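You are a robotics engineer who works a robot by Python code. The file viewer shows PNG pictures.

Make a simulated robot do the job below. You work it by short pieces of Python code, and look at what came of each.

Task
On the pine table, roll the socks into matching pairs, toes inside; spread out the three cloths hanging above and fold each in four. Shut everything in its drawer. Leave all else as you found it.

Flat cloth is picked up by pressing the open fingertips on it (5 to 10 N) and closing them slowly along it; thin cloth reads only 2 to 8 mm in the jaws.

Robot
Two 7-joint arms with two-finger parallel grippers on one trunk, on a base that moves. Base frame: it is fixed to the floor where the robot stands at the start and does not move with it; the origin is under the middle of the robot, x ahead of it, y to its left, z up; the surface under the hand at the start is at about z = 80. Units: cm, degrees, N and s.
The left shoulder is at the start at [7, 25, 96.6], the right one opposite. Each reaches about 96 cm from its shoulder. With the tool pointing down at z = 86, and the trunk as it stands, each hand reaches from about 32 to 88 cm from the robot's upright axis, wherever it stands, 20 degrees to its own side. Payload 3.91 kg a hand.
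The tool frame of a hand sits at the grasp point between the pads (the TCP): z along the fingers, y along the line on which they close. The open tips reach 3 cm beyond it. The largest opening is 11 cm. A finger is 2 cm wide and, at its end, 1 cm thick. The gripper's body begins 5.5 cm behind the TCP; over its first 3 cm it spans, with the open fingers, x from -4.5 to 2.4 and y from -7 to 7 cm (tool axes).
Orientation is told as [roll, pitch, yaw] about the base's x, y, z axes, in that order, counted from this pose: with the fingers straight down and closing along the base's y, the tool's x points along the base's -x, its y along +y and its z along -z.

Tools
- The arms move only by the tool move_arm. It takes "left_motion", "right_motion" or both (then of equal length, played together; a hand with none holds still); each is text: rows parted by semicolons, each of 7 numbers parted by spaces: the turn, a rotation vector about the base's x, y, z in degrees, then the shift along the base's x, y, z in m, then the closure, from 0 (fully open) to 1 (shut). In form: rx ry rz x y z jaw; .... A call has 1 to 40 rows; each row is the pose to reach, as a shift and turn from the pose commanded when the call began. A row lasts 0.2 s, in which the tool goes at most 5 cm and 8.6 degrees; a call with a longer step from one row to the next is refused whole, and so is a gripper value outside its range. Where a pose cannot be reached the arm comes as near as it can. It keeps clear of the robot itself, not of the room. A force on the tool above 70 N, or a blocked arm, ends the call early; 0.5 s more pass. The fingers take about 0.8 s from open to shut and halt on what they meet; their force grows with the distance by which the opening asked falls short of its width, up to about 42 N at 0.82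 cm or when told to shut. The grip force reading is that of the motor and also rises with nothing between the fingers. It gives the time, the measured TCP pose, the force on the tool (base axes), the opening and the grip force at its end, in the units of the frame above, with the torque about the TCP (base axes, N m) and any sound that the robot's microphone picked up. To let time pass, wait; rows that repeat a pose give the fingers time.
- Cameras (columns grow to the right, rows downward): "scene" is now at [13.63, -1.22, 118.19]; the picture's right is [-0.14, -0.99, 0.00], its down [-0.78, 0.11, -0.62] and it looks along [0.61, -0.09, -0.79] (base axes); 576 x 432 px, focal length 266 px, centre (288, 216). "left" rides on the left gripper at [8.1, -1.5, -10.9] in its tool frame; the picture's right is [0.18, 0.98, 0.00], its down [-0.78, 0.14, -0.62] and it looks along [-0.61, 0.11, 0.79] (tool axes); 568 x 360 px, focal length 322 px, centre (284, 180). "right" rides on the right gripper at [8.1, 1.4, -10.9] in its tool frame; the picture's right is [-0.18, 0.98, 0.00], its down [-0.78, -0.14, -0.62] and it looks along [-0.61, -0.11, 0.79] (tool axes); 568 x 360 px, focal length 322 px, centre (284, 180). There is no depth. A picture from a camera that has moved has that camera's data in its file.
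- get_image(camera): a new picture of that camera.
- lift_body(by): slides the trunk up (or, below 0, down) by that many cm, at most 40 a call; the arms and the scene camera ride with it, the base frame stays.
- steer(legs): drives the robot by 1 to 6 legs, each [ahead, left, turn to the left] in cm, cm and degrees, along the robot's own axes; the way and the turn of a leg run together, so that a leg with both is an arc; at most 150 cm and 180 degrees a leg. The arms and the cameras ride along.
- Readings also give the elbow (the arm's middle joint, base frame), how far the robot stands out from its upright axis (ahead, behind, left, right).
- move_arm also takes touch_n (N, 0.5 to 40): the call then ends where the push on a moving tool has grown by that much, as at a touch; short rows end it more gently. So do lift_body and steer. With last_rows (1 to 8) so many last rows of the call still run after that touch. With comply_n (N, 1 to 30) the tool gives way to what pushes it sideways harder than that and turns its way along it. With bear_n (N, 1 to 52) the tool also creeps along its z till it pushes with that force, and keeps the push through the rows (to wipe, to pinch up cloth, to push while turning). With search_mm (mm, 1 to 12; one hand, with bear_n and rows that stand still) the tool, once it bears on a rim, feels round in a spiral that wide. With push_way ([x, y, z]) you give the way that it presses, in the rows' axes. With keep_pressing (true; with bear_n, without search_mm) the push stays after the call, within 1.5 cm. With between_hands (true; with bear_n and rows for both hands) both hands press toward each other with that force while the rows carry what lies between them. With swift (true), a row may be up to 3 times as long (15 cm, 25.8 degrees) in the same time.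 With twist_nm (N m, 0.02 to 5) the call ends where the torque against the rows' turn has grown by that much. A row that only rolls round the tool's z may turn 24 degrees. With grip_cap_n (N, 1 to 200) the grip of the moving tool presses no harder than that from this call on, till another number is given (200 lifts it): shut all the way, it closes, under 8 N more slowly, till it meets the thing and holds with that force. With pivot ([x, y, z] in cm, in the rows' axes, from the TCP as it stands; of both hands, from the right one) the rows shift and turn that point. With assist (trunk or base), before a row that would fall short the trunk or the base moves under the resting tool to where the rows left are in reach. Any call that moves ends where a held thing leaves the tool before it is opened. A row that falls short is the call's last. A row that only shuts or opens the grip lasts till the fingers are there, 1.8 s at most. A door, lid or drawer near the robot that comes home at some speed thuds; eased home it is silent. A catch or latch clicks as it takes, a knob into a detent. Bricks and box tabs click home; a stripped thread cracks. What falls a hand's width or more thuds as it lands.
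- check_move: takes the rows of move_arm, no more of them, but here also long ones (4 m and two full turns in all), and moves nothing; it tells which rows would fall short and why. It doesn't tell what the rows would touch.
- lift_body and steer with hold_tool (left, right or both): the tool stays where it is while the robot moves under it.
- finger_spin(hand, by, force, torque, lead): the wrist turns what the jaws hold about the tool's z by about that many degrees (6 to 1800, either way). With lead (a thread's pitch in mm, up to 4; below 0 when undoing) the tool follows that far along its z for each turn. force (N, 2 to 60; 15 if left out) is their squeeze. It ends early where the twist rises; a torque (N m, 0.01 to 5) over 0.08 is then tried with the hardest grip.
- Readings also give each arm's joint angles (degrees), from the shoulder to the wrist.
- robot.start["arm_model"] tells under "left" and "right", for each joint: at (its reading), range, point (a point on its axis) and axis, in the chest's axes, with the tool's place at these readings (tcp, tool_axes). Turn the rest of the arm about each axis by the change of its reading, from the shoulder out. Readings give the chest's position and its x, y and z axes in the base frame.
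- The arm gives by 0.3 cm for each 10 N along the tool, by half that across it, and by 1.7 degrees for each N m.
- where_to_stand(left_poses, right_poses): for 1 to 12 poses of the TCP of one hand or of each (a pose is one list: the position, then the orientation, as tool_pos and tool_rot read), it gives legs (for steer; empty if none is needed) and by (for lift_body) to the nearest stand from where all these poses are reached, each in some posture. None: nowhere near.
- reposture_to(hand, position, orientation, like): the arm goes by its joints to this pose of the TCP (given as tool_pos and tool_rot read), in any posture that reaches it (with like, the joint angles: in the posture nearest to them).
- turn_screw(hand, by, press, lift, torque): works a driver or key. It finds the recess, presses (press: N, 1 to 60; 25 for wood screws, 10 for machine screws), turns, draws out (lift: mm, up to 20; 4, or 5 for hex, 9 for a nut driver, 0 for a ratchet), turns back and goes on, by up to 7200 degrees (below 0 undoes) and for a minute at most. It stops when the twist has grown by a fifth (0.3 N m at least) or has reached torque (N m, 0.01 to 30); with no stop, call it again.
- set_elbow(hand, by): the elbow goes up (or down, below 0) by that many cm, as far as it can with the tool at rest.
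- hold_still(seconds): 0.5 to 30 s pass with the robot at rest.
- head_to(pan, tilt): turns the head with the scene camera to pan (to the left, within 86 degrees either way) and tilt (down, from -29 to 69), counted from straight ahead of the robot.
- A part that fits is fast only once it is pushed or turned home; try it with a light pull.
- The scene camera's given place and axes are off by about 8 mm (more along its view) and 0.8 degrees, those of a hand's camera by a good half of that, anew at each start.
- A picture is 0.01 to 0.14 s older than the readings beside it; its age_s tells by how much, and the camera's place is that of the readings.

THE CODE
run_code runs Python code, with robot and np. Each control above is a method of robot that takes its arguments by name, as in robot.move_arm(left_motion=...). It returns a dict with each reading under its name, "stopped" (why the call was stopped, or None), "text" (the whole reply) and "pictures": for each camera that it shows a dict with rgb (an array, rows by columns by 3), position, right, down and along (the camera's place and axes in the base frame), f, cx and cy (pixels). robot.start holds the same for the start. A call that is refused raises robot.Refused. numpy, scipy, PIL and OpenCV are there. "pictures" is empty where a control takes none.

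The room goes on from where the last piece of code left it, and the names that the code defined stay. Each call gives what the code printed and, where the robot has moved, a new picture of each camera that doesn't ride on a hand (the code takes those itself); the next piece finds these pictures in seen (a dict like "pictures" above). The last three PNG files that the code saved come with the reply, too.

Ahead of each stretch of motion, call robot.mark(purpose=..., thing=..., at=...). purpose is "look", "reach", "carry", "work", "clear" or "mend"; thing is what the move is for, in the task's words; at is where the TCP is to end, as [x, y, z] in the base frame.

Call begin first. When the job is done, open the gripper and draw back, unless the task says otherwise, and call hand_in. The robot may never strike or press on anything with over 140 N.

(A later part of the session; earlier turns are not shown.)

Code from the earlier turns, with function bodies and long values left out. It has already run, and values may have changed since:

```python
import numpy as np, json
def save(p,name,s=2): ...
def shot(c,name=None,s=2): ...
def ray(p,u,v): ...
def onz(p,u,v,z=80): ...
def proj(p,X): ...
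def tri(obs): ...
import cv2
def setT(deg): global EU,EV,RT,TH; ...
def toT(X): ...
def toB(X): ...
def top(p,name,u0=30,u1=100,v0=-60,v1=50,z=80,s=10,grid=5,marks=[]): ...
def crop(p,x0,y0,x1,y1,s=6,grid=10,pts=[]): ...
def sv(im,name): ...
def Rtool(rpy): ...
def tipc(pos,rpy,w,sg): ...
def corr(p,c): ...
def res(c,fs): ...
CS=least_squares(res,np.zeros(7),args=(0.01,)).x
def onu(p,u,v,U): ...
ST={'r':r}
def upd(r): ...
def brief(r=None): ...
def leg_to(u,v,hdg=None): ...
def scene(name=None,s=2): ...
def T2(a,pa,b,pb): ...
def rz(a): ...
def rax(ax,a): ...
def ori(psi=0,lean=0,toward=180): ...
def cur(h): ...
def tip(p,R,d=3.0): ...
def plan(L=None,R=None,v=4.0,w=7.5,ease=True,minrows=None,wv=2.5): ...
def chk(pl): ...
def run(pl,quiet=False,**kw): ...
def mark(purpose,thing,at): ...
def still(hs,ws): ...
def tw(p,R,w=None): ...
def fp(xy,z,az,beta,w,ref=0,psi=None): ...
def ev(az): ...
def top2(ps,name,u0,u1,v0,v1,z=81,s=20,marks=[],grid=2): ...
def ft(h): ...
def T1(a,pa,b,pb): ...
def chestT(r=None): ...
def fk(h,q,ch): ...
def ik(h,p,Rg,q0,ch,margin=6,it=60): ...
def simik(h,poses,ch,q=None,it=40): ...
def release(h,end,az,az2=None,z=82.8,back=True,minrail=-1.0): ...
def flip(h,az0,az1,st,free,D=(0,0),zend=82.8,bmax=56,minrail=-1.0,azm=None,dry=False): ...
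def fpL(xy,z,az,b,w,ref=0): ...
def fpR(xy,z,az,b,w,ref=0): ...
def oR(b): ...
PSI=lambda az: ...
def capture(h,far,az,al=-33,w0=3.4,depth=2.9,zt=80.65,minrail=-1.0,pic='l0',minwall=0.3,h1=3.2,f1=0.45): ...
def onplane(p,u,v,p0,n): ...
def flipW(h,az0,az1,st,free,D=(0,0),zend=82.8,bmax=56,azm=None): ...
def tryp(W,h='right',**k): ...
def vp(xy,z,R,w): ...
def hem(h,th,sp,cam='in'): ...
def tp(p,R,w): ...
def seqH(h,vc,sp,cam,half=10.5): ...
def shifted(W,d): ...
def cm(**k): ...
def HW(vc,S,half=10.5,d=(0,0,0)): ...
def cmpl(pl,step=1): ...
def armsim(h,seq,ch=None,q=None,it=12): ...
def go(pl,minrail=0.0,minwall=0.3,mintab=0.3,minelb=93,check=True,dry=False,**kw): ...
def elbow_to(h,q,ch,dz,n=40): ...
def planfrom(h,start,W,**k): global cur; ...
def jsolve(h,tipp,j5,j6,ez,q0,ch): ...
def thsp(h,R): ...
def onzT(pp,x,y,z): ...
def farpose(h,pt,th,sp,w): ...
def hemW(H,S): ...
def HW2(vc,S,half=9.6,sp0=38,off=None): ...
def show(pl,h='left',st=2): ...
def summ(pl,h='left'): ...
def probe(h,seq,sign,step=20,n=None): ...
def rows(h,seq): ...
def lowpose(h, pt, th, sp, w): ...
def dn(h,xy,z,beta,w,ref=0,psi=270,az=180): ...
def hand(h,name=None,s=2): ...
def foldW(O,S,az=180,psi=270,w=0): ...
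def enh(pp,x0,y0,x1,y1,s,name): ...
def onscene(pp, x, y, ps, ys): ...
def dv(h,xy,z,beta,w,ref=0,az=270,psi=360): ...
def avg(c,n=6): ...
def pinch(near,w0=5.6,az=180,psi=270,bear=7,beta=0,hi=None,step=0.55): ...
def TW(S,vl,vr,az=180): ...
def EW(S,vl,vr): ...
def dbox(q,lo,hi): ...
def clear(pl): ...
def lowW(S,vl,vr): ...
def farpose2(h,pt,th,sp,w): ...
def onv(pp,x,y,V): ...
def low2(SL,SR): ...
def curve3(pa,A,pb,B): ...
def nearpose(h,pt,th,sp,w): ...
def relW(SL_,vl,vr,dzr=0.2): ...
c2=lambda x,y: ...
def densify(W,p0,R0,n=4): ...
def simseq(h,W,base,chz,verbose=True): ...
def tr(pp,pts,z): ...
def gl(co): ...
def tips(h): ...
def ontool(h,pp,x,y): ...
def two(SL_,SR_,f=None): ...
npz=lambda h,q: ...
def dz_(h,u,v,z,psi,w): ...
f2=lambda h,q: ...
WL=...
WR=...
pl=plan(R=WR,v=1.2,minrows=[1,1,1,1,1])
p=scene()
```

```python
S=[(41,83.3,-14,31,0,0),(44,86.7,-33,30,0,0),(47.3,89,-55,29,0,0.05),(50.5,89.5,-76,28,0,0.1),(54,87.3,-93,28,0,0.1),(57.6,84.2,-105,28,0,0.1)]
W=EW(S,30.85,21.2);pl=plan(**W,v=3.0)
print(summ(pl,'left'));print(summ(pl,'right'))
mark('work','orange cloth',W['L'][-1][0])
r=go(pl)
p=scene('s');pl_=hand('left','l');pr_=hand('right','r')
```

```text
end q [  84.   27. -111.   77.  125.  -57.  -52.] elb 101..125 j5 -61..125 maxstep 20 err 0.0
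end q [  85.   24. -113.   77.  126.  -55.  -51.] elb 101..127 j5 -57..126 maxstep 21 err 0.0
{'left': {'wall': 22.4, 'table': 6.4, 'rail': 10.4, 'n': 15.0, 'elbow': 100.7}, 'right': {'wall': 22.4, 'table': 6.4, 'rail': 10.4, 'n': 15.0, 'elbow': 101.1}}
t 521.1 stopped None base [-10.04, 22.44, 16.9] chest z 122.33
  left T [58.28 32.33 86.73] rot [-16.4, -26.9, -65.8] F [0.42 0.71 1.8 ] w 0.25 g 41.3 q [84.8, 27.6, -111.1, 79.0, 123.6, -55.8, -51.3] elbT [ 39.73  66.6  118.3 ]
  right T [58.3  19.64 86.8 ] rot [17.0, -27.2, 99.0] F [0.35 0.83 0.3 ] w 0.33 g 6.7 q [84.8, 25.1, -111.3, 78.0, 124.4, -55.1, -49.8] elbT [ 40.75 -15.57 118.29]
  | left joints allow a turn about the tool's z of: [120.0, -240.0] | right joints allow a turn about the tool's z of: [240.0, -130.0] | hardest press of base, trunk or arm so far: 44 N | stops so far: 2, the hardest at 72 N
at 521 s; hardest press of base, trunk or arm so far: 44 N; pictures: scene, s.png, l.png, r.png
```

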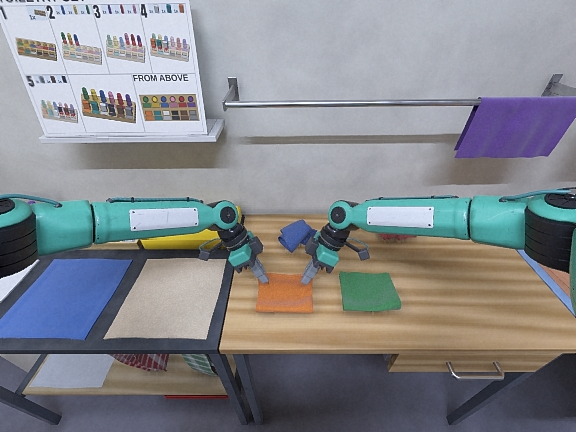

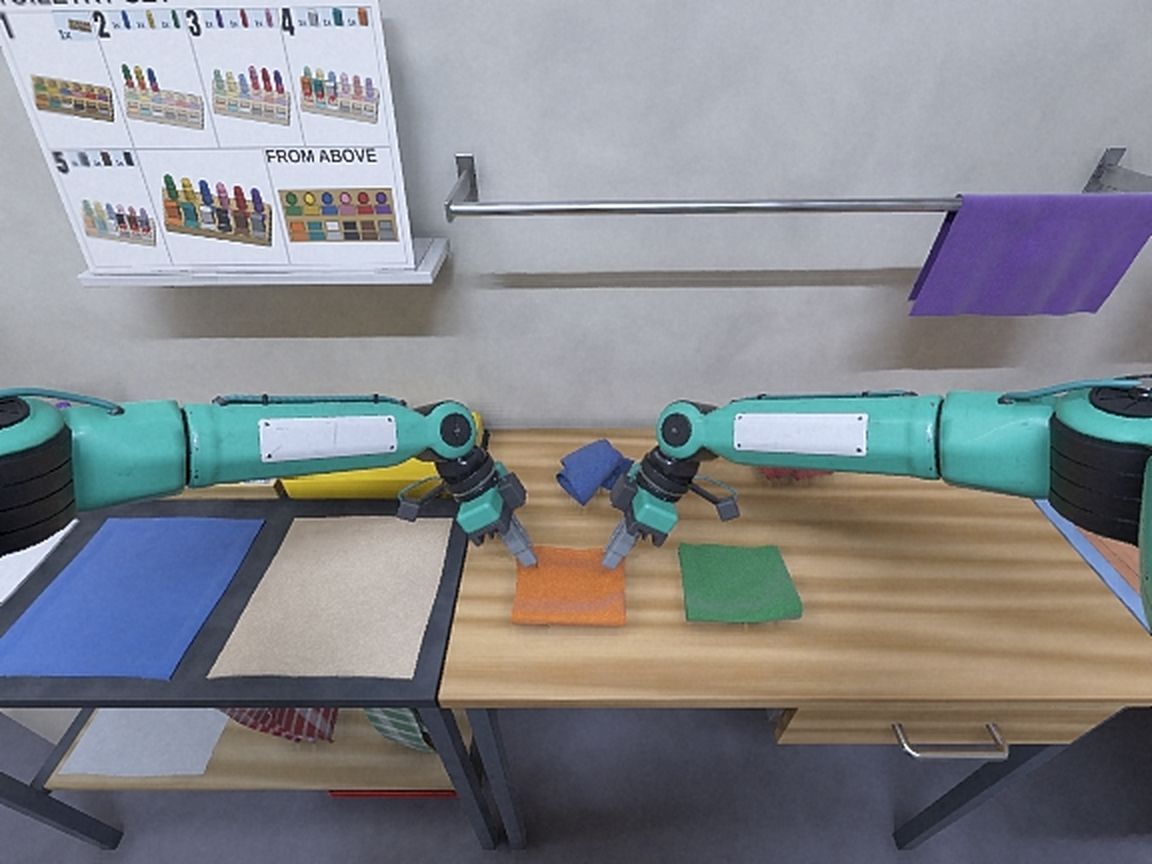

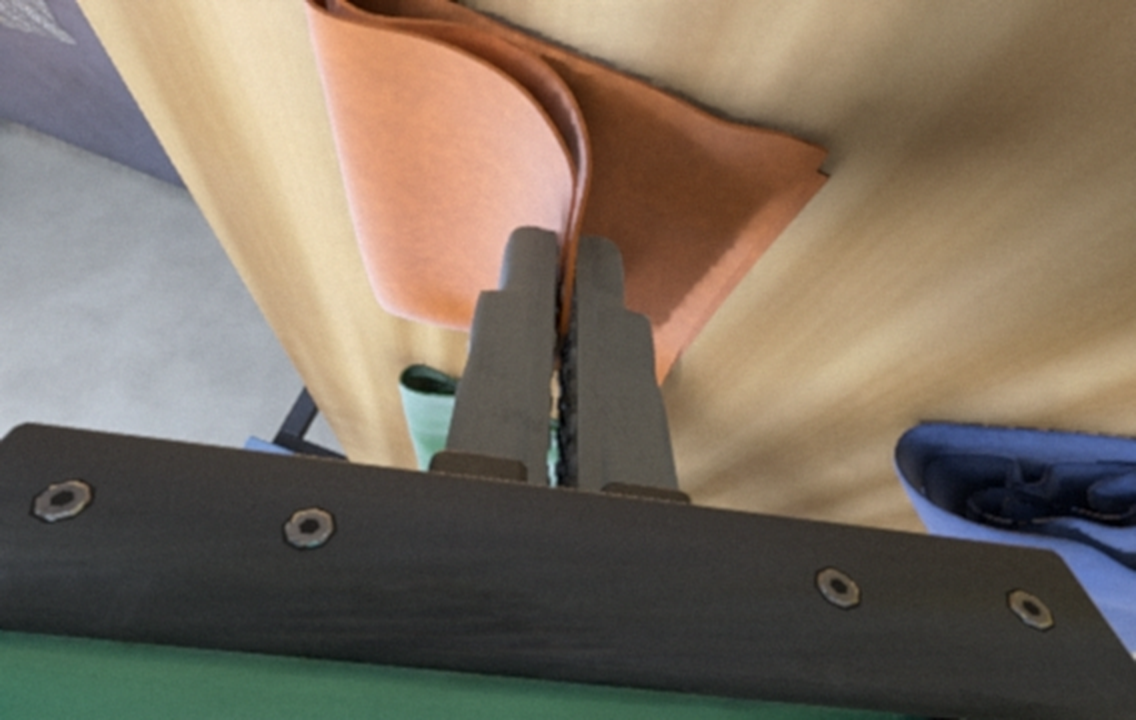

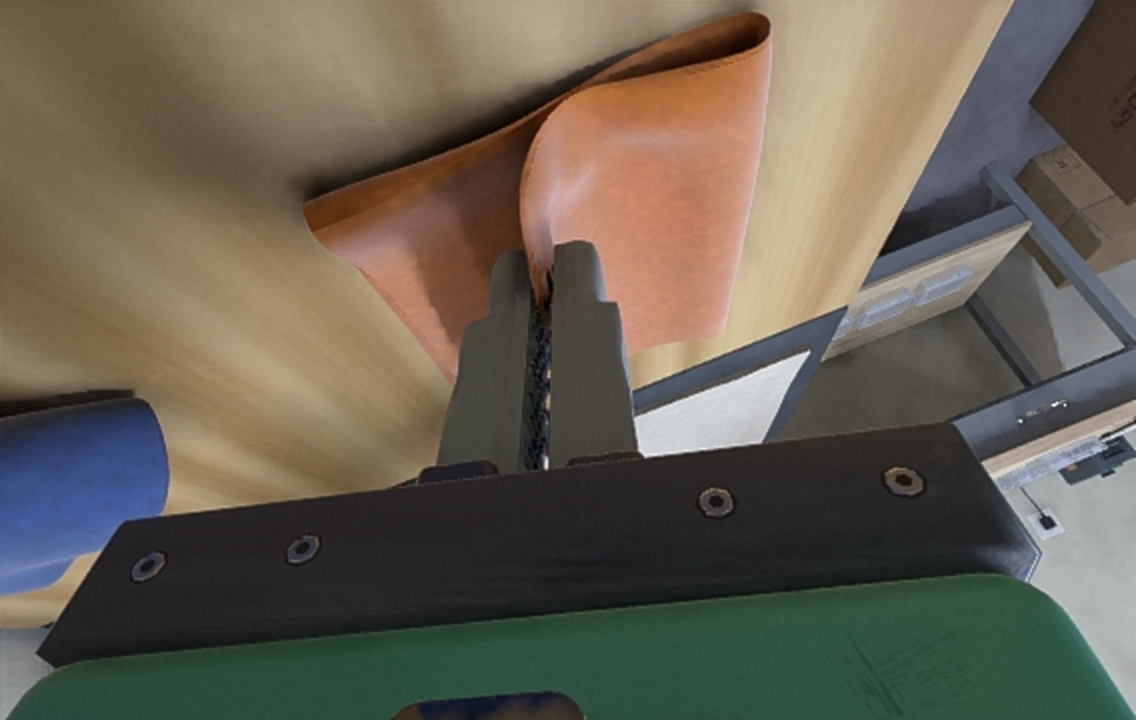

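```python
cl=onzT(pl_,829,160,80.5);cr=onzT(pr_,304,208,80.7);print(cl,cr)
dv_=np.clip((cl[1]+cr[1])/2-(33.25+18.75)/2,-0.8,0.8);print(dv_)
uL,uR=cl[0]-2.3,cr[0]-1.9;vL,vR=30.95+dv_,21.1+dv_
W=two([(uL-0.8,vL,82.9,-108,28,0),(uL,vL,81.85,-110,28,0)],[(uR-0.8,vR,83.0,-108,28,0),(uR,vR,82.05,-110,28,0)])
r=go(plan(**W,v=2,w=4))
pl_=hand('left','l');pr_=hand('right','r')
```

```text
[62.62 33.71 80.5 ] [62.67 19.23 80.7 ]
0.46999999999999886
{'left': {'wall': 18.0, 'table': 3.7, 'rail': 8.5, 'n': 4.0, 'elbow': 115.3}, 'right': {'wall': 17.6, 'table': 5.6, 'rail': 8.1, 'n': 4.0, 'elbow': 115.2}}
t 522.6 stopped None base [-10.04, 22.44, 16.9] chest z 122.33
  left T [61.24 32.85 84.36] rot [-22.4, -26.4, -62.9] F [0.64 0.75 1.7 ] w 0.25 g 42.0 q [80.1, 23.0, -108.1, 65.4, 128.1, -64.3, -57.7] elbT [ 40.5   63.66 115.31]
  right T [61.7  20.22 84.53] rot [22.6, -26.1, 96.3] F [0.45 0.8  0.1 ] w 0.33 g 6.9 q [80.2, 19.1, -108.2, 62.9, 128.5, -64.0, -55.7] elbT [ 41.66 -11.47 115.2 ]
  | left joints allow a turn about the tool's z of: [120.0, -240.0] | right joints allow a turn about the tool's z of: [240.0, -120.0] | hardest press of base, trunk or arm so far: 44 N | stops so far: 2, the hardest at 72 N
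at 523 s; hardest press of base, trunk or arm so far: 44 N; pictures: scene, l.png, r.png
```

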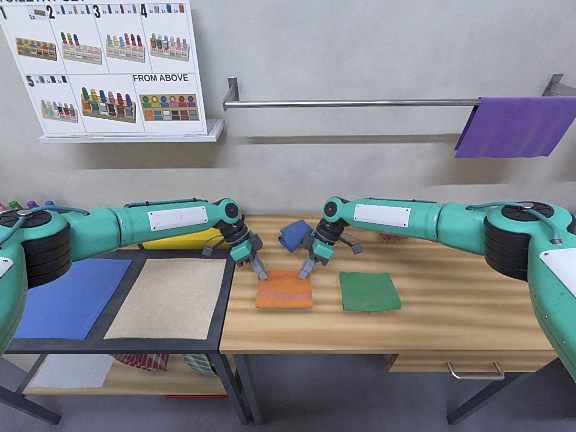

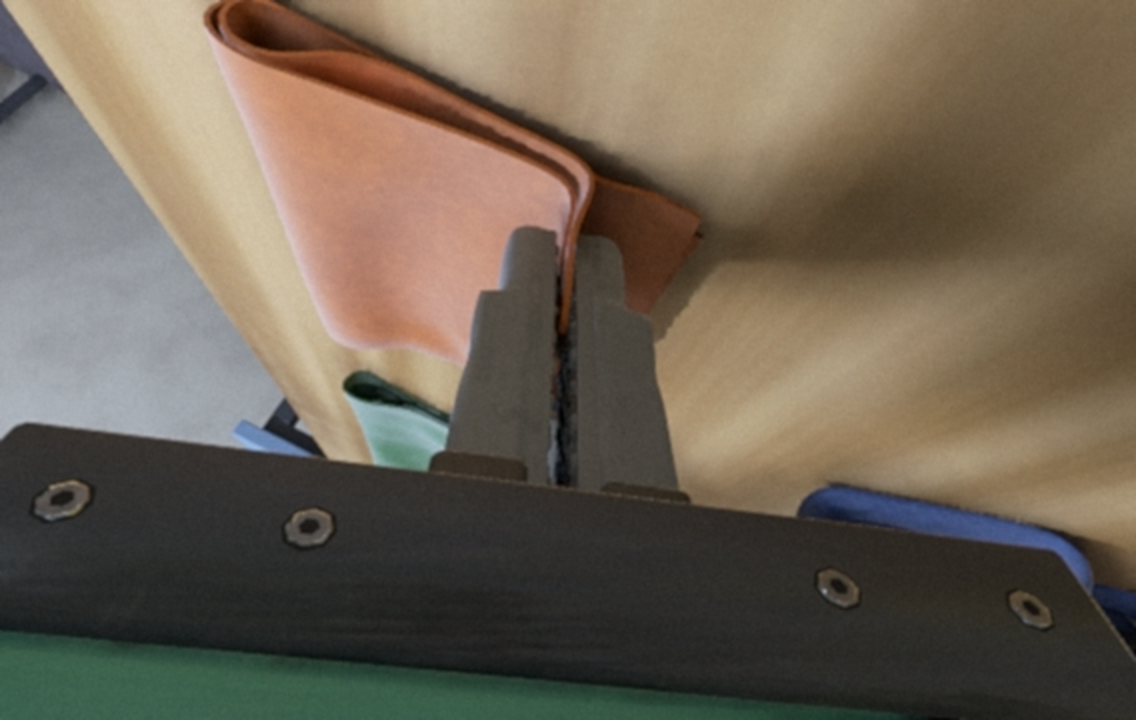

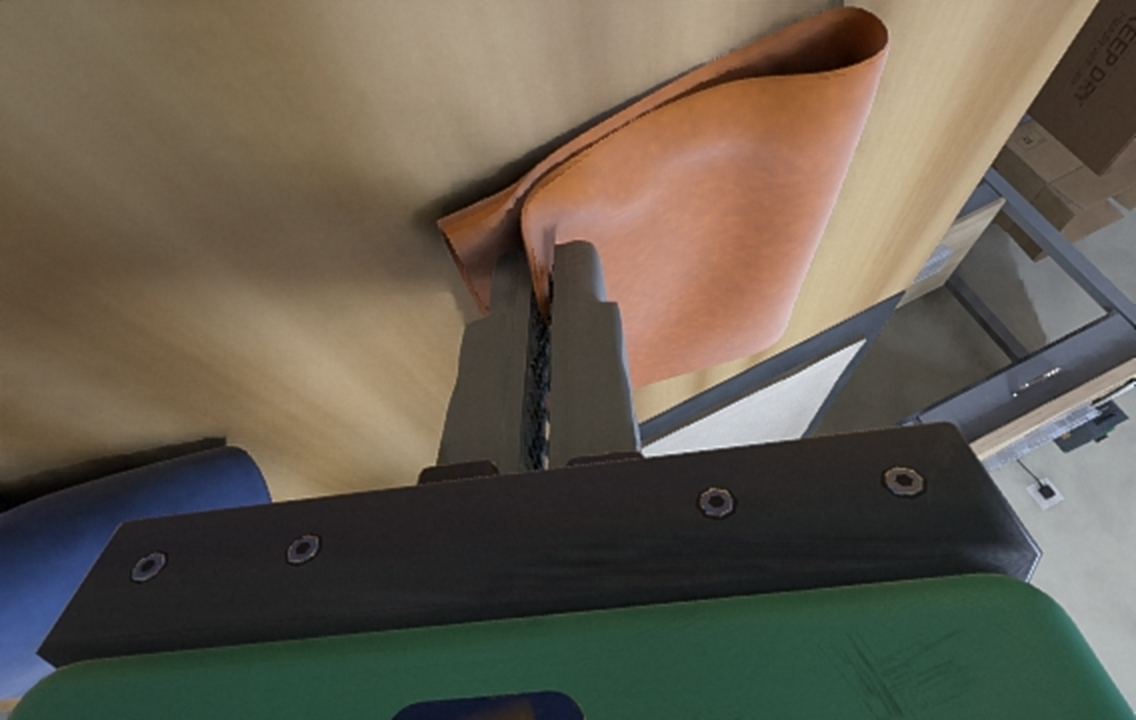

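```python
W=two([(uL+0.15,vL,82.4,-106,28,1.7),(uL+1.6,vL,82.55,-103,28,2.0),(uL+2.7,vL,82.9,-100,28,2.1),(uL+3.0,vL+0.3,86.5,-95,27,2.4),(61,vL+2.5,93,-78,26,2.8)],
      [(uR+0.15,vR,82.6,-106,28,1.7),(uR+1.4,vR,82.75,-103,28,2.0),(uR+2.3,vR,83.1,-100,28,2.1),(uR+2.6,vR-0.3,86.7,-95,27,2.4),(61,vR-2.5,93,-78,26,2.8)],npz)
pl=plan(**W,v=2.5,w=6,minrows=[2,1,1,1,1.5])
mark('clear','orange cloth',W['L'][-1][0])
r=go(pl)
p=scene('s');pl_=hand('left','l');pr_=hand('right','r')
print(r['text'])
```

```text
{'left': {'wall': 17.5, 'table': 3.8, 'rail': 5.9, 'n': 10.0, 'elbow': 115.2}, 'right': {'wall': 17.4, 'table': 5.9, 'rail': 5.8, 'n': 10.0, 'elbow': 115.1}}
t 525.1 stopped None base [-10.04, 22.44, 16.9] chest z 122.2
  left T [61.91 35.3  95.86] rot [13.1, -25.5, -78.7] F [0.97 1.48 1.2 ] w 2.77 g 0.0 q [99.3, 34.7, -117.3, 94.3, 104.2, -39.7, -41.0] elbT [ 37.18  71.02 126.81]
  right T [61.87 17.72 95.9 ] rot [-13.4, -25.2, 112.3] F [0.44 0.08 0.5 ] w 2.83 g 0.1 q [100.5, 30.3, -119.0, 94.0, 102.8, -37.8, -35.7] elbT [ 38.89 -18.88 127.69]
  | left joints allow a turn about the tool's z of: [130.0, -240.0] | right joints allow a turn about the tool's z of: [230.0, -130.0] | hardest press of base, trunk or arm so far: 44 N | stops so far: 2, the hardest at 72 N
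t: 525.1
left_tool_pos: [49.16, 51.6, 95.86]
left_tool_rot: [13.1, -25.5, -78.7]
left_contact_force: [0.5, 1.7, 1.2]
left_moment: [-0.12, 0.09, -0.11]
left_width: 2.77
left_grip_force: 0.0
left_joint angles: [99.3, 34.7, -117.3, 94.3, 104.2, -39.7, -41.0]
left_elbow: [15.2, 78.71, 126.81]
right_tool_pos: [54.17, 34.75, 95.9]
right_tool_rot: [-13.4, -25.2, 112.3]
right_contact_force: [0.4, 0.2, 0.5]
right_moment: [-0.09, 0.03, 0.03]
right_width: 2.83
right_grip_force: 0.1
right_joint angles: [100.5, 30.3, -119.0, 94.0, 102.8, -37.8, -35.7]
right_elbow: [42.68, -6.91, 127.69]
left joints allow a turn about the tool's z of: [130.0, -240.0]
right joints allow a turn about the tool's z of: [230.0, -130.0]
trunk travel left (down, up): [-65.8, 28.2]
robot x, y, heading: [-10.04, 22.44, 16.9]
stands out: [70.0, 29.0, 55.0, 52.0]
chest position: [-9.6, 22.82, 122.2]
chest axes: [[0.9565, 0.2915, -0.0048], [-0.2916, 0.9566, -0.0001], [0.0046, 0.0015, 1.0]]
head pan, tilt: [0.0, 39.9]
hardest press of base, trunk or arm so far: 44 N
stops so far: 2, the hardest at 72 N
at 525 s; hardest press of base, trunk or arm so far: 44 N; pictures: scene, s.png, l.png, r.png
```

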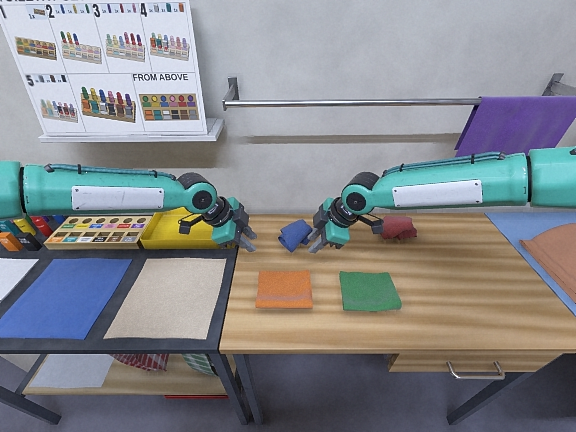

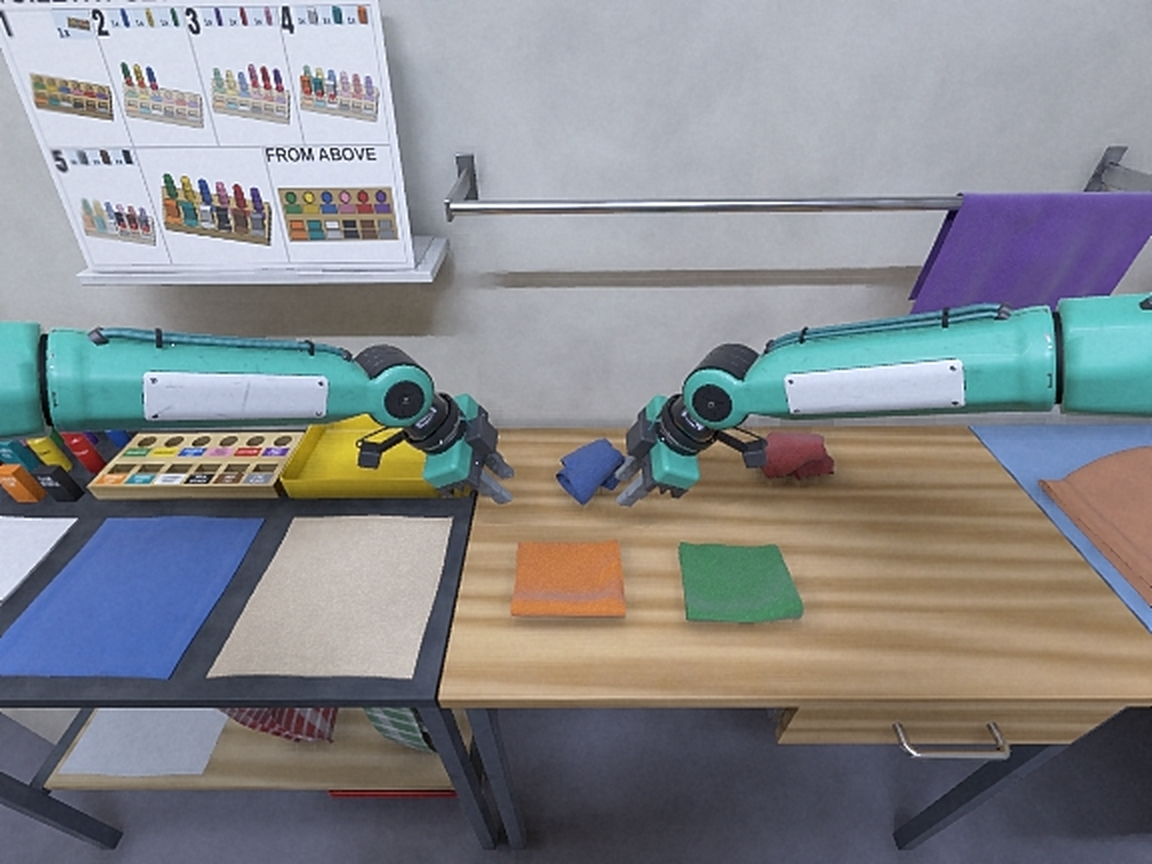

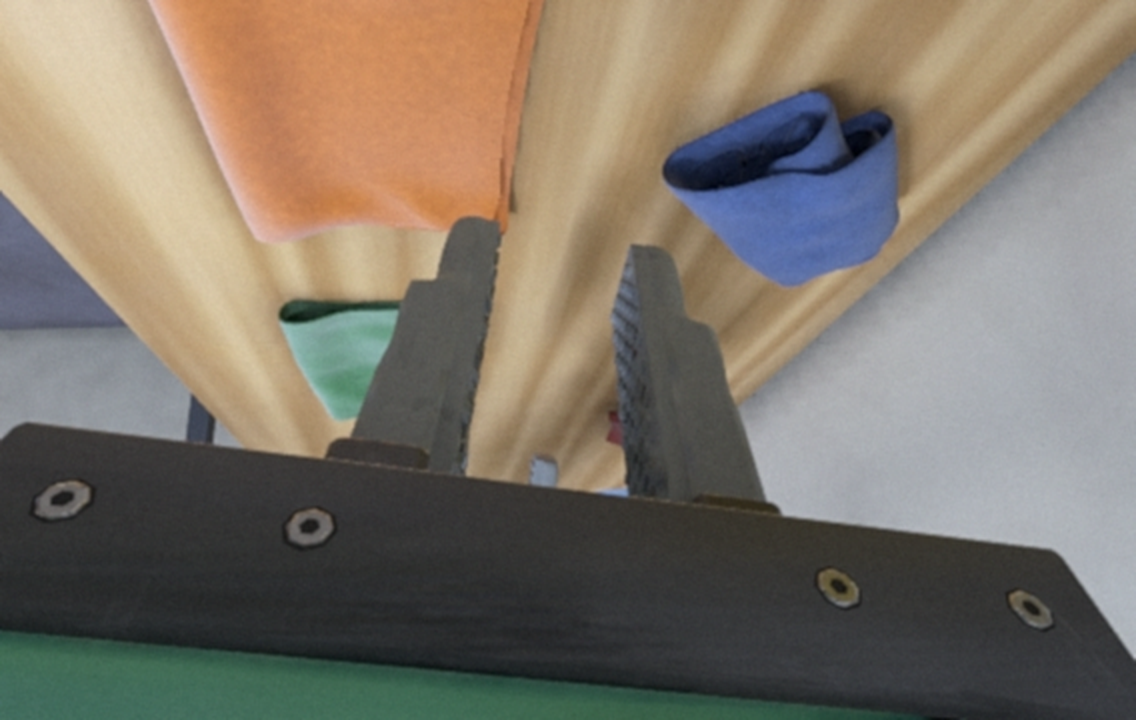

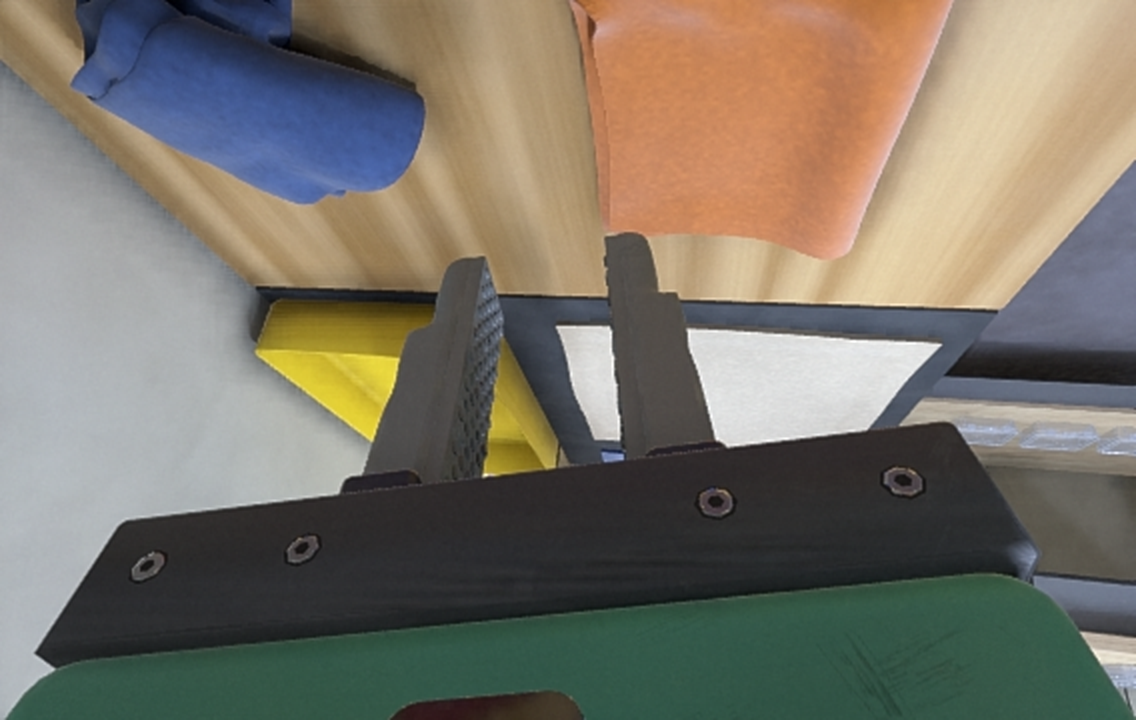

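```python
def camfrom(h,Tpos,rot,ref):
    pa,Ra=cur(h);Rn=RT.T@Rtool(rot);M=Rn@Ra.T;q=dict(ref)
    q['position']=toB(np.array(Tpos)+M@(toT(ref['position'])-pa))
    for k in('right','down','along'): q[k]=toB(M@toT(ref[k]))
    return q
q1=camfrom('left',(57.93,9.19,86.73),[-16.2,-25.9,-65.7],pl_);q2=camfrom('left',(61.24,32.85,84.36),[-22.4,-26.4,-62.9],pl_);q3=camfrom('left',(62.99,12.32,94.74),[5.0,-27.9,-75.5],pl_)
print('corner',onv(q1,178,386,-50),onv(q2,240,421,-50),onv(q3,88,408,-50),T2(q1,(178,386),q3,(88,408)))
print('leg foot',onzT(q3,135,400,0),onzT(q1,225,390,0),T2(q1,(225,390),q3,(135,400)))
print('leg foot now',onzT(pl_,200,440,0))
print([k for k in robot.start.keys()]);print(robot.start.get('stands out'))
s0=robot.start['pictures']['scene'];sv(cv2.resize(s0['rgb'],None,fx=2,fy=2),'s0')
```

```text
corner [ 20.55 -50.    78.43] [ 21.31 -50.    78.41] [ 20.24 -50.    77.98] (array([ 22.96, -45.22,  79.42]), [array([-0.5, -0.2]), array([ 0.5, -0. ])])
leg foot [ -92.9  -290.97    0.  ] [-132.26 -391.83    0.  ] (array([ 26.35, -47.06,  77.67]), [array([-1. , -0.2]), array([ 1. , -0.1])])
leg foot now [ -41.23 -247.86    0.  ]
['stopped', 'text', 't', 'left_tool_pos', 'left_tool_rot', 'left_contact_force', 'left_moment', 'left_width', 'left_grip_force', 'left_joint angles', 'left_elbow', 'right_tool_pos', 'right_tool_rot', 'right_contact_force', 'right_moment', 'right_width', 'right_grip_force', 'right_joint angles', 'right_elbow', 'trunk travel left (down, up)', 'robot x, y, heading', 'stands out', 'chest position', 'chest axes', 'head pan, tilt', 'pictures', 'arm_model']
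[72.0, 29.0, 52.0, 62.0]
at 525 s; hardest press of base, trunk or arm so far: 44 N; pictures: s0.png
```

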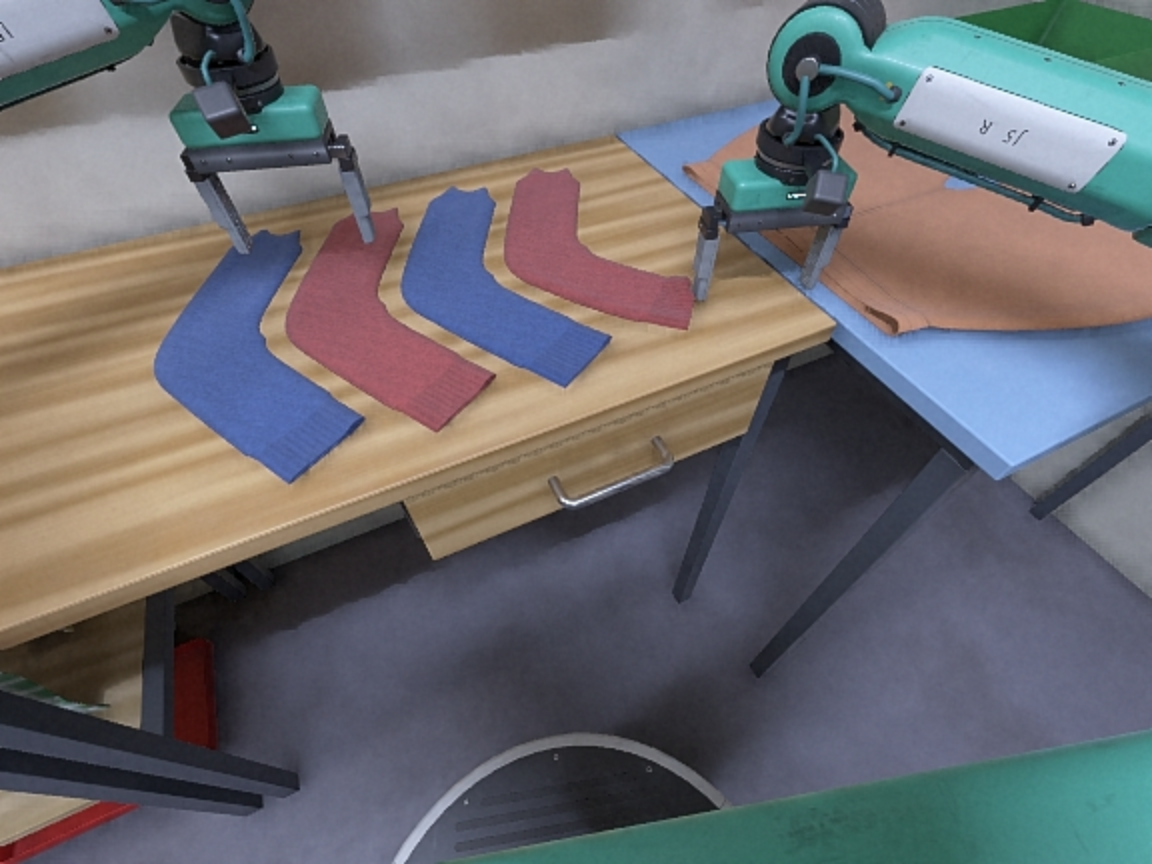

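```python
s0c=corr(dict(s0),CS)
print('corner',onzT(s0c,1003,470,80),'leg',onzT(s0c,758,675,0),'pine leg',onzT(s0c,682,600,0),'base front',onzT(s0c,570,735,25))
Sall=[(63.5,96,-50,22,3,2),(67,99.5,-5,16,3,1),(72,103.5,32,25,3,0.6),(75.6,106.5,50,37,3,0.8),(77.5,112.8,55,37,3,0),(73,113.5,55,37,0,0),(66,114,38,35,0,0),(60,115.5,15,33,0,0),(53.5,116,-15,32,0,0)]
def simseq2(h,W,base,verbose=True):
    ch0=chestT();bx=toT(np.r_[ST['r']['robot x, y, heading'][:2],0]);d=np.array([base[0]-bx[0],base[1]-bx[1],0]);ch=(ch0[0]+d,ch0[1])
    pa,Ra=cur(h);pa=pa+d;q=np.array(ST['r'][h+'_joint angles'],float)
    for w_ in W:
        seq=densify([w_],pa,Ra);o=armsim(h,seq,ch=ch,q=q,it=10);q=o[-1][0];pa,Ra=w_[0],w_[1]
        print('  ',np.round(w_[0]+3*w_[1][:,2],1),np.round(q),'el',np.round(o[-1][3]),'err %.1f'%max(x[1] for x in o),'minj6 %.0f'%max(x[0][5] for x in o))
W=EW(Sall,-22.5,-41.7)
W2=EW([(60,114,-32,32,0,0),(69,110.3,-40,32,0,0),(55,95,-27,34,0,0),(42,82,-12,34,0,0),(40,79.5,-5,32,4,0),(40,89,-36,31,0,0),(48,91,-75,29,0,0),(61,82,-109,28,0,0)],-12,-31.2)
for h,k in(('left','L'),('right','R')):
    print(h);simseq2(h,W[k]+W2[k],(-3,-26))
```

```text
corner [ 21.13 -47.92  80.  ] leg [ 24.22 -51.16   0.  ] pine leg [ 44.2  -45.54   0.  ] base front [ 27.07 -10.64  25.  ]
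left
   [ 63.5 -20.5  96. ] [ 102.   31. -121.  107.   43.  -37.    8.] el [ 39.  19. 128.] err 0.0 minj6 -29
   [ 67.  -21.5  99.5] [  83.   29. -114.  107.  -21.  -66.   26.] el [ 39.  17. 117.] err 0.0 minj6 -42
   [ 72.  -21.9 103.5] [  78.   24. -118.   84.  -66.  -71.   44.] el [ 40.  14. 114.] err 0.0 minj6 -66
   [ 75.6 -21.7 106.5] [  81.   19. -124.   64.  -86.  -75.   59.] el [ 42.  11. 115.] err 0.0 minj6 -71
   [ 77.5 -22.5 112.8] [  85.   18. -122.   61.  -86.  -74.   60.] el [ 42.  10. 118.] err 0.0 minj6 -74
   [ 73.  -22.5 113.5] [  87.   23. -122.   74.  -85.  -74.   52.] el [ 41.  13. 119.] err 0.0 minj6 -74
   [ 66.  -22.5 114. ] [  90.   32. -120.  100.  -70.  -66.   40.] el [ 39.  19. 121.] err 0.0 minj6 -66
   [ 60.  -22.5 115.5] [  97.   38. -118.  122.  -39.  -60.   28.] el [ 36.  23. 125.] err 0.0 minj6 -60
   [ 53.5 -22.5 116. ] [ 112.   40. -116.  135.    6.  -55.   24.] el [ 34.  24. 133.] err 0.0 minj6 -55
   [ 60. -12. 114.] [ 126.   50. -131.  123.   31.  -24.   11.] el [ 26.  29. 137.] err 0.0 minj6 -24
   [ 69.  -12.  110.3] [ 126.   36. -141.  104.   46.   -7.    7.] el [ 31.  22. 141.] err 0.0 minj6 -7
   [ 55. -12.  95.] [  75.   59. -106.  124.  -12.  -31.   16.] el [ 25.  33. 116.] err 0.0 minj6 -18
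   [ 42. -12.  82.] [  38.   58. -101.  121.  -70.  -47.   34.] el [ 18.  32. 104.] err 0.0 minj6 -35
   [ 40.  -12.   79.5] [  33.   54. -102.  115.  -81.  -55.   36.] el [ 17.  31. 101.] err 0.0 minj6 -49
   [ 40. -12.  89.] [  53.   64. -101.  140.  -17.  -46.   10.] el [ 19.  34. 110.] err 0.0 minj6 -46
   [ 48. -12.  91.] [  90.   54. -111.  122.   75.  -40.  -23.] el [ 29.  31. 121.] err 0.0 minj6 -39
   [ 61. -12.  82.] [  79.   29. -106.   65.  126.  -68.  -62.] el [ 39.  17. 115.] err 0.0 minj6 -42
right
   [ 63.5 -43.7  96. ] [ 105.   48. -127.  110.   49.  -28.   -7.] el [ 32. -79. 128.] err 0.0 minj6 -27
   [ 67.  -42.7  99.5] [  74.   50. -103.  112.  -30.  -51.   22.] el [ 30. -80. 114.] err 0.0 minj6 -33
   [ 72.  -42.3 103.5] [ 66.  42. -99.  87. -85. -58.  52.] el [ 33. -76. 109.] err 0.0 minj6 -50
   [ 75.6 -42.5 106.5] [  71.   35. -104.   65. -108.  -68.   69.] el [ 36. -72. 111.] err 0.0 minj6 -60
   [ 77.5 -41.7 112.8] [  76.   33. -103.   63. -109.  -68.   70.] el [ 38. -71. 113.] err 0.0 minj6 -68
   [ 73.  -41.7 113.5] [  76.   40. -102.   76. -107.  -66.   63.] el [ 35. -75. 114.] err 0.0 minj6 -66
   [ 66.  -41.7 114. ] [  76.   52. -100.  102.  -91.  -51.   52.] el [ 29. -81. 115.] err 0.0 minj6 -51
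   [ 60.  -41.7 115.5] [  81.   62. -100.  124.  -52.  -38.   30.] el [ 24. -85. 119.] err 0.0 minj6 -38
   [ 53.5 -41.7 116. ] [ 107.   68. -112.  138.    9.  -36.    6.] el [ 21. -87. 126.] err 0.0 minj6 -36
   [ 60.  -31.2 114. ] [ 112.   44. -113.  122.   35.  -37.    7.] el [ 33. -77. 133.] err 0.0 minj6 -37
   [ 69.  -31.2 110.3] [ 114.   35. -122.  103.   54.  -22.   -4.] el [ 36. -72. 135.] err 0.0 minj6 -22
   [ 55.  -31.2  95. ] [  75.   47. -106.  124.   -9.  -43.   16.] el [ 32. -78. 114.] err 0.0 minj6 -29
   [ 42.  -31.2  82. ] [  45.   45. -109.  120.  -59.  -57.   25.] el [ 25. -77. 101.] err 0.0 minj6 -47
   [ 40.  -31.2  79.5] [  39.   42. -110.  114.  -71.  -64.   27.] el [ 23. -76.  98.] err 0.0 minj6 -58
   [ 40.  -31.2  89. ] [  56.   48. -104.  138.  -14.  -60.   11.] el [ 27. -79. 106.] err 0.0 minj6 -59
   [ 48.  -31.2  91. ] [  84.   44. -104.  121.   66.  -45.   -9.] el [ 34. -77. 119.] err 0.0 minj6 -45
   [ 61.  -31.2  82. ] [  76.   23. -100.   64.  120.  -67.  -55.] el [ 41. -64. 113.] err 0.0 minj6 -44
at 525 s; hardest press of base, trunk or arm so far: 44 N; pictures: none, as the robot has not moved
```

```python
BLUE=((20.8,-160,77),(91,-47.8,80.8))
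def forearm(h,q,ch):
    x,Rr,P,A=fk(h,q,ch);el=P[3];wr=x-19*Rr[:,2]
    return min(dbox(el+(wr-el)*f,*BLUE)-(6.5-1.2*f) for f in np.linspace(0,1,25))
def simseq2(h,W,base,dz=0,verbose=True):
    ch0=chestT();bx=toT(np.r_[ST['r']['robot x, y, heading'][:2],0]);d=np.array([base[0]-bx[0],base[1]-bx[1],dz]);ch=(ch0[0]+d,ch0[1])
    pa,Ra=cur(h);pa=pa+d;q=np.array(ST['r'][h+'_joint angles'],float);res=[]
    for w_ in W:
        seq=densify([w_],pa,Ra);o=armsim(h,seq,ch=ch,q=q,it=10);q=o[-1][0];pa,Ra=w_[0],w_[1]
        fa=min(forearm(h,x[0],ch) for x in o);res.append((fa,max(x[1] for x in o),max(x[0][5] for x in o),min(x[0][5] for x in o)))
        if verbose: print('  ',np.round(w_[0]+3*w_[1][:,2],1),np.round(q),'el',np.round(o[-1][3]),'err %.1f'%res[-1][1],'j6 %.0f'%res[-1][2],'blue %.1f'%fa)
    return np.array(res)
print(np.round(fk('right',ST['r']['right_joint angles'],chestT())[2],1),np.round(cur('right')[0]-19*cur('right')[1][:,2],1))
def seqP(sg,th,vr=-28.7):
    A=EW([(63.5,96,-50,22,3,2),(67,99.5,-5,16,3,1),(72,103.5,32,20,3,0.6),(75.6,106.5,50,sg,3,0.8),(77.5,112.8,55,sg,3,0),(73,113.5,55,sg,0,0),(66,114,38,sg,0,0),(60,115.5,15,sg,0,0),(53.5,116,-15,sg,0,0)],-22.5,-41.7)
    B=EW([(60,114,-32,sg,0,0),(69,110.3,-40,sg,0,0),(55,95,-27,sg,0,0),(42,82,-14,sg,0,0),(40,79.8,th,sg,4,0),(40,89,-36,sg,0,0),(48,91,-75,sg,0,0),(61,82,-109,sg,0,0)],vr+19.4,vr)
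    return {k:A[k]+B[k] for k in 'LR'}
for base in((-3,-26),(-3,-21),(-7,-24)):
  for dz in(0,6):
    for sg,th in((25,-6),(25,-12),(20,-10)):
        W=seqP(sg,th);a=simseq2('right',W['R'],base,dz,False);b=simseq2('left',W['L'],base,dz,False)
        print(base,dz,sg,th,'blue %.1f'%a[:,0].min(),'err %.1f %.1f'%(a[:,1].max(),b[:,1].max()),'j6 R %.0f..%.0f L %.0f..%.0f'%(a[:,3].min(),a[:,2].max(),b[:,3].min(),b[:,2].max()))
```

```text
[[  4.    7.2 122.2]
 [  4.1  -0.3 122.2]
 [ 14.3  -6.3 124.1]
 [ 39.1 -18.8 127.7]
 [ 46.3 -10.4 123.2]
 [ 57.8   9.5 112.9]
 [ 58.9  11.9 108.1]] [ 58.3   9.5 112.6]
(-3, -26) 0 25 -6 blue -0.3 err 0.0 0.0 j6 R -80..-27 L -81..-25
(-3, -26) 0 25 -12 blue 1.3 err 0.0 0.0 j6 R -78..-27 L -81..-25
(-3, -26) 0 20 -10 blue 1.3 err 0.0 0.0 j6 R -85..-27 L -84..-29
(-3, -26) 6 25 -6 blue 0.1 err 0.0 0.0 j6 R -75..-26 L -82..-25
(-3, -26) 6 25 -12 blue 1.6 err 0.0 0.0 j6 R -75..-26 L -82..-25
(-3, -26) 6 20 -10 blue 1.7 err 0.0 0.0 j6 R -77..-26 L -85..-28
(-3, -21) 0 25 -6 blue -0.4 err 0.0 0.0 j6 R -72..-24 L -85..-28
(-3, -21) 0 25 -12 blue 1.2 err 0.0 0.0 j6 R -72..-24 L -85..-28
(-3, -21) 0 20 -10 blue 1.2 err 0.0 0.0 j6 R -78..-24 L -88..-29
(-3, -21) 6 25 -6 blue 0.3 err 0.0 0.0 j6 R -72..-23 L -86..-28
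(-3, -21) 6 25 -12 blue 1.7 err 0.0 0.0 j6 R -72..-23 L -86..-28
(-3, -21) 6 20 -10 blue 1.9 err 0.0 0.0 j6 R -78..-23 L -89..-28
(-7, -24) 0 25 -6 blue -0.5 err 0.0 0.0 j6 R -76..-24 L -78..-21
(-7, -24) 0 25 -12 blue 1.1 err 0.0 0.0 j6 R -76..-24 L -78..-21
(-7, -24) 0 20 -10 blue 1.0 err 0.0 0.0 j6 R -82..-24 L -81..-29
(-7, -24) 6 25 -6 blue 0.1 err 0.0 0.0 j6 R -76..-22 L -80..-22
(-7, -24) 6 25 -12 blue 1.5 err 0.0 0.0 j6 R -76..-22 L -80..-22
(-7, -24) 6 20 -10 blue 1.7 err 0.0 0.0 j6 R -81..-22 L -82..-27
at 525 s; hardest press of base, trunk or arm so far: 44 N; pictures: none, as the robot has not moved
```

```python
def seqP(sg,sg2,th,vr=-28.7):
    A=EW([(63.5,96,-50,22,3,2),(67,99.5,-5,16,3,1),(72,103.5,32,20,3,0.6),(75.6,106.5,50,sg,3,0.8),(77.5,112.8,55,sg,3,0),(73,113.5,55,sg,0,0),(66,114,38,sg,0,0),(60,115.5,15,sg,0,0),(53.5,116,-15,sg,0,0)],-22.5,-41.7)
    B=EW([(60,114,-32,sg,0,0),(69,110.3,-40,sg,0,0),(55,95,-27,sg,0,0),(41.8,81.8,-16,sg-2,0,0),(40.3,79.8,th,sg2,4,0),(40,89,-36,sg2,0,0),(48,91,-75,sg2+3,0,0),(61,82,-109,sg2+5,0,0)],vr+19.4,vr)
    return {k:A[k]+B[k] for k in 'LR'}
for base in((-3,-24),):
    for sg,sg2,th in((24,12,-8),(24,12,-12),(24,8,-12),(24,15,-14)):
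        W=seqP(sg,sg2,th);a=simseq2('right',W['R'],base,0,False)
        print(base,sg,sg2,th,'blue',np.round(a[-6:,0],1),'j6 R %.0f..%.0f'%(a[:,3].min(),a[:,2].max()))
W=seqP(24,12,-12);a=simseq2('right',W['R'],(-3,-24));a=simseq2('left',W['L'],(-3,-24))
```

```text
(-3, -24) 24 12 -8 blue [19.6  4.4  1.1  4.4 14.6 17.4] j6 R -92..-26
(-3, -24) 24 12 -12 blue [19.6  4.4  2.1  5.2 14.9 17.4] j6 R -92..-26
(-3, -24) 24 8 -12 blue [19.6  4.4  2.1  5.1 12.7 17. ] j6 R -98..-26
(-3, -24) 24 15 -14 blue [19.6  4.4  2.5  5.7 16.6 17.5] j6 R -88..-26
   [ 63.5 -43.7  96. ] [ 106.   50. -128.  110.   51.  -27.  -11.] el [ 30. -78. 128.] err 0.0 j6 -26 blue 25.5
   [ 67.  -42.7  99.5] [  71.   53. -100.  112.  -31.  -48.   22.] el [ 29. -79. 114.] err 0.0 j6 -31 blue 15.2
   [ 72.  -42.3 103.5] [ 63.  43. -95.  88. -83. -60.  49.] el [ 32. -74. 108.] err 0.0 j6 -49 blue 6.4
   [ 75.6 -42.5 106.5] [  66.   35.  -97.   67. -100.  -71.   62.] el [ 35. -70. 108.] err 0.0 j6 -62 blue 5.0
   [ 77.5 -41.7 112.8] [  70.   33.  -96.   65. -101.  -70.   63.] el [ 37. -69. 110.] err 0.0 j6 -70 blue 6.3
   [ 73.  -41.7 113.5] [  69.   39.  -95.   77. -100.  -69.   56.] el [ 35. -72. 111.] err 0.0 j6 -69 blue 10.4
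   [ 66.  -41.7 114. ] [ 69.  52. -94. 104. -82. -56.  42.] el [ 29. -79. 113.] err 0.0 j6 -56 blue 12.0
   [ 60.  -41.7 115.5] [ 75.  62. -93. 126. -45. -47.  21.] el [ 24. -83. 117.] err 0.0 j6 -47 blue 17.6
   [ 53.5 -41.7 116. ] [ 95.  69. -98. 140.  14. -48.  -2.] el [ 21. -85. 123.] err 0.0 j6 -46 blue 26.9
   [ 60.  -28.7 114. ] [100.  42. -97. 123.  38. -56.  -1.] el [ 35. -74. 127.] err 0.0 j6 -51 blue 36.0
   [ 69.  -28.7 110.3] [  99.   36. -100.  104.   53.  -45.  -14.] el [ 37. -71. 127.] err 0.0 j6 -45 blue 37.8
   [ 55.  -28.7  95. ] [  73.   41. -104.  125.   -4.  -59.   12.] el [ 34. -74. 113.] err 0.0 j6 -47 blue 19.6
   [ 41.8 -28.7  81.8] [  49.   37. -114.  122.  -46.  -76.   20.] el [ 29. -71. 100.] err 0.0 j6 -64 blue 4.4
   [ 40.3 -28.7  79.8] [  42.   31. -113.  117.  -50.  -89.   18.] el [ 27. -68.  95.] err 0.0 j6 -79 blue 2.1
   [ 40.  -28.7  89. ] [ 51.  34. -99. 138.  -9. -92.   5.] el [ 31. -69. 100.] err 0.0 j6 -89 blue 5.2
   [ 48.  -28.7  91. ] [ 64.  36. -79. 120.  58. -79. -11.] el [ 35. -70. 108.] err 0.0 j6 -79 blue 14.9
   [ 61.  -28.7  82. ] [ 66.  18. -76.  62.  92. -86. -47.] el [ 40. -59. 107.] err 0.0 j6 -77 blue 17.4
   [ 63.5 -20.5  96. ] [ 101.   28. -121.  106.   43.  -38.   10.] el [ 39.  19. 128.] err 0.0 j6 -29 blue 41.7
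   [ 67.  -21.5  99.5] [  85.   26. -116.  106.  -19.  -68.   27.] el [ 40.  17. 118.] err 0.0 j6 -43 blue 33.0
   [ 72.  -21.9 103.5] [  79.   19. -120.   82.  -59.  -77.   41.] el [ 41.  13. 114.] err 0.0 j6 -69 blue 30.1
   [ 75.6 -21.7 106.5] [  78.   13. -123.   63.  -73.  -82.   51.] el [ 42.   9. 113.] err 0.0 j6 -78 blue 30.4
   [ 77.5 -22.5 112.8] [  82.   12. -122.   60.  -73.  -81.   52.] el [ 43.   8. 116.] err 0.0 j6 -81 blue 31.4
   [ 73.  -22.5 113.5] [  84.   16. -122.   73.  -73.  -84.   45.] el [ 43.  11. 117.] err 0.0 j6 -82 blue 32.4
   [ 66.  -22.5 114. ] [  89.   25. -120.  100.  -59.  -78.   32.] el [ 41.  17. 120.] err 0.0 j6 -78 blue 33.1
   [ 60.  -22.5 115.5] [  95.   31. -115.  121.  -31.  -74.   22.] el [ 39.  21. 124.] err 0.0 j6 -74 blue 35.9
   [ 53.5 -22.5 116. ] [ 105.   34. -107.  135.   13.  -71.   17.] el [ 37.  22. 130.] err 0.0 j6 -71 blue 41.7
   [ 60.   -9.3 114. ] [ 115.   53. -115.  125.   40.  -41.   -2.] el [ 27.  32. 132.] err 0.0 j6 -41 blue 50.5
   [ 69.   -9.3 110.3] [ 114.   44. -121.  106.   59.  -29.  -15.] el [ 32.  28. 134.] err 0.0 j6 -29 blue 58.3
   [55.  -9.3 95. ] [  79.   55. -111.  127.   -8.  -47.   15.] el [ 28.  33. 117.] err 0.0 j6 -33 blue 47.6
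   [41.8 -9.3 81.8] [  50.   52. -116.  125.  -53.  -67.   27.] el [ 23.  32. 105.] err 0.0 j6 -52 blue 41.9
   [40.3 -9.3 79.8] [  42.   46. -114.  121.  -55.  -82.   24.] el [ 23.  29. 100.] err 0.0 j6 -70 blue 37.9
   [40.  -9.3 89. ] [  57.   52. -105.  143.  -12.  -79.    9.] el [ 25.  32. 107.] err 0.0 j6 -79 blue 38.5
   [48.  -9.3 91. ] [ 79.  50. -96. 123.  66. -64. -15.] el [ 30.  31. 117.] err 0.0 j6 -64 blue 43.9
   [61.  -9.3 82. ] [ 75.  27. -94.  65. 108. -79. -54.] el [ 39.  18. 112.] err 0.0 j6 -63 blue 44.3
at 525 s; hardest press of base, trunk or arm so far: 44 N; pictures: none, as the robot has not moved
```

```python
mark('reach','purple cloth',(72.9,-20.5,105.5))
upd(robot.steer(legs=[leg_to(-3,-24)]));brief();print(chestT()[0])
p=scene('s')
```

```text
t 528.1 stopped None base [3.89, -23.67, 17.0] chest z 122.21
  left T [ 62.17 -13.05  95.87] rot [12.9, -25.3, -78.7] F [1.25 1.4  0.7 ] w 2.77 g 0.0 q [99.3, 34.5, -117.4, 94.3, 104.1, -40.0, -40.8] elbT [ 37.48  22.58 126.79]
  right T [ 62.15 -30.54  95.95] rot [-13.4, -25.2, 112.3] F [0.56 0.46 0.1 ] w 2.83 g 0.1 q [100.5, 30.3, -119.0, 94.0, 102.9, -37.8, -35.8] elbT [ 39.31 -67.33 127.71]
  | hardest press of base, trunk or arm so far: 44 N | stops so far: 2, the hardest at 72 N
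[ -2.36 -23.74 122.21]
at 528 s; hardest press of base, trunk or arm so far: 44 N; pictures: scene, s.png
```

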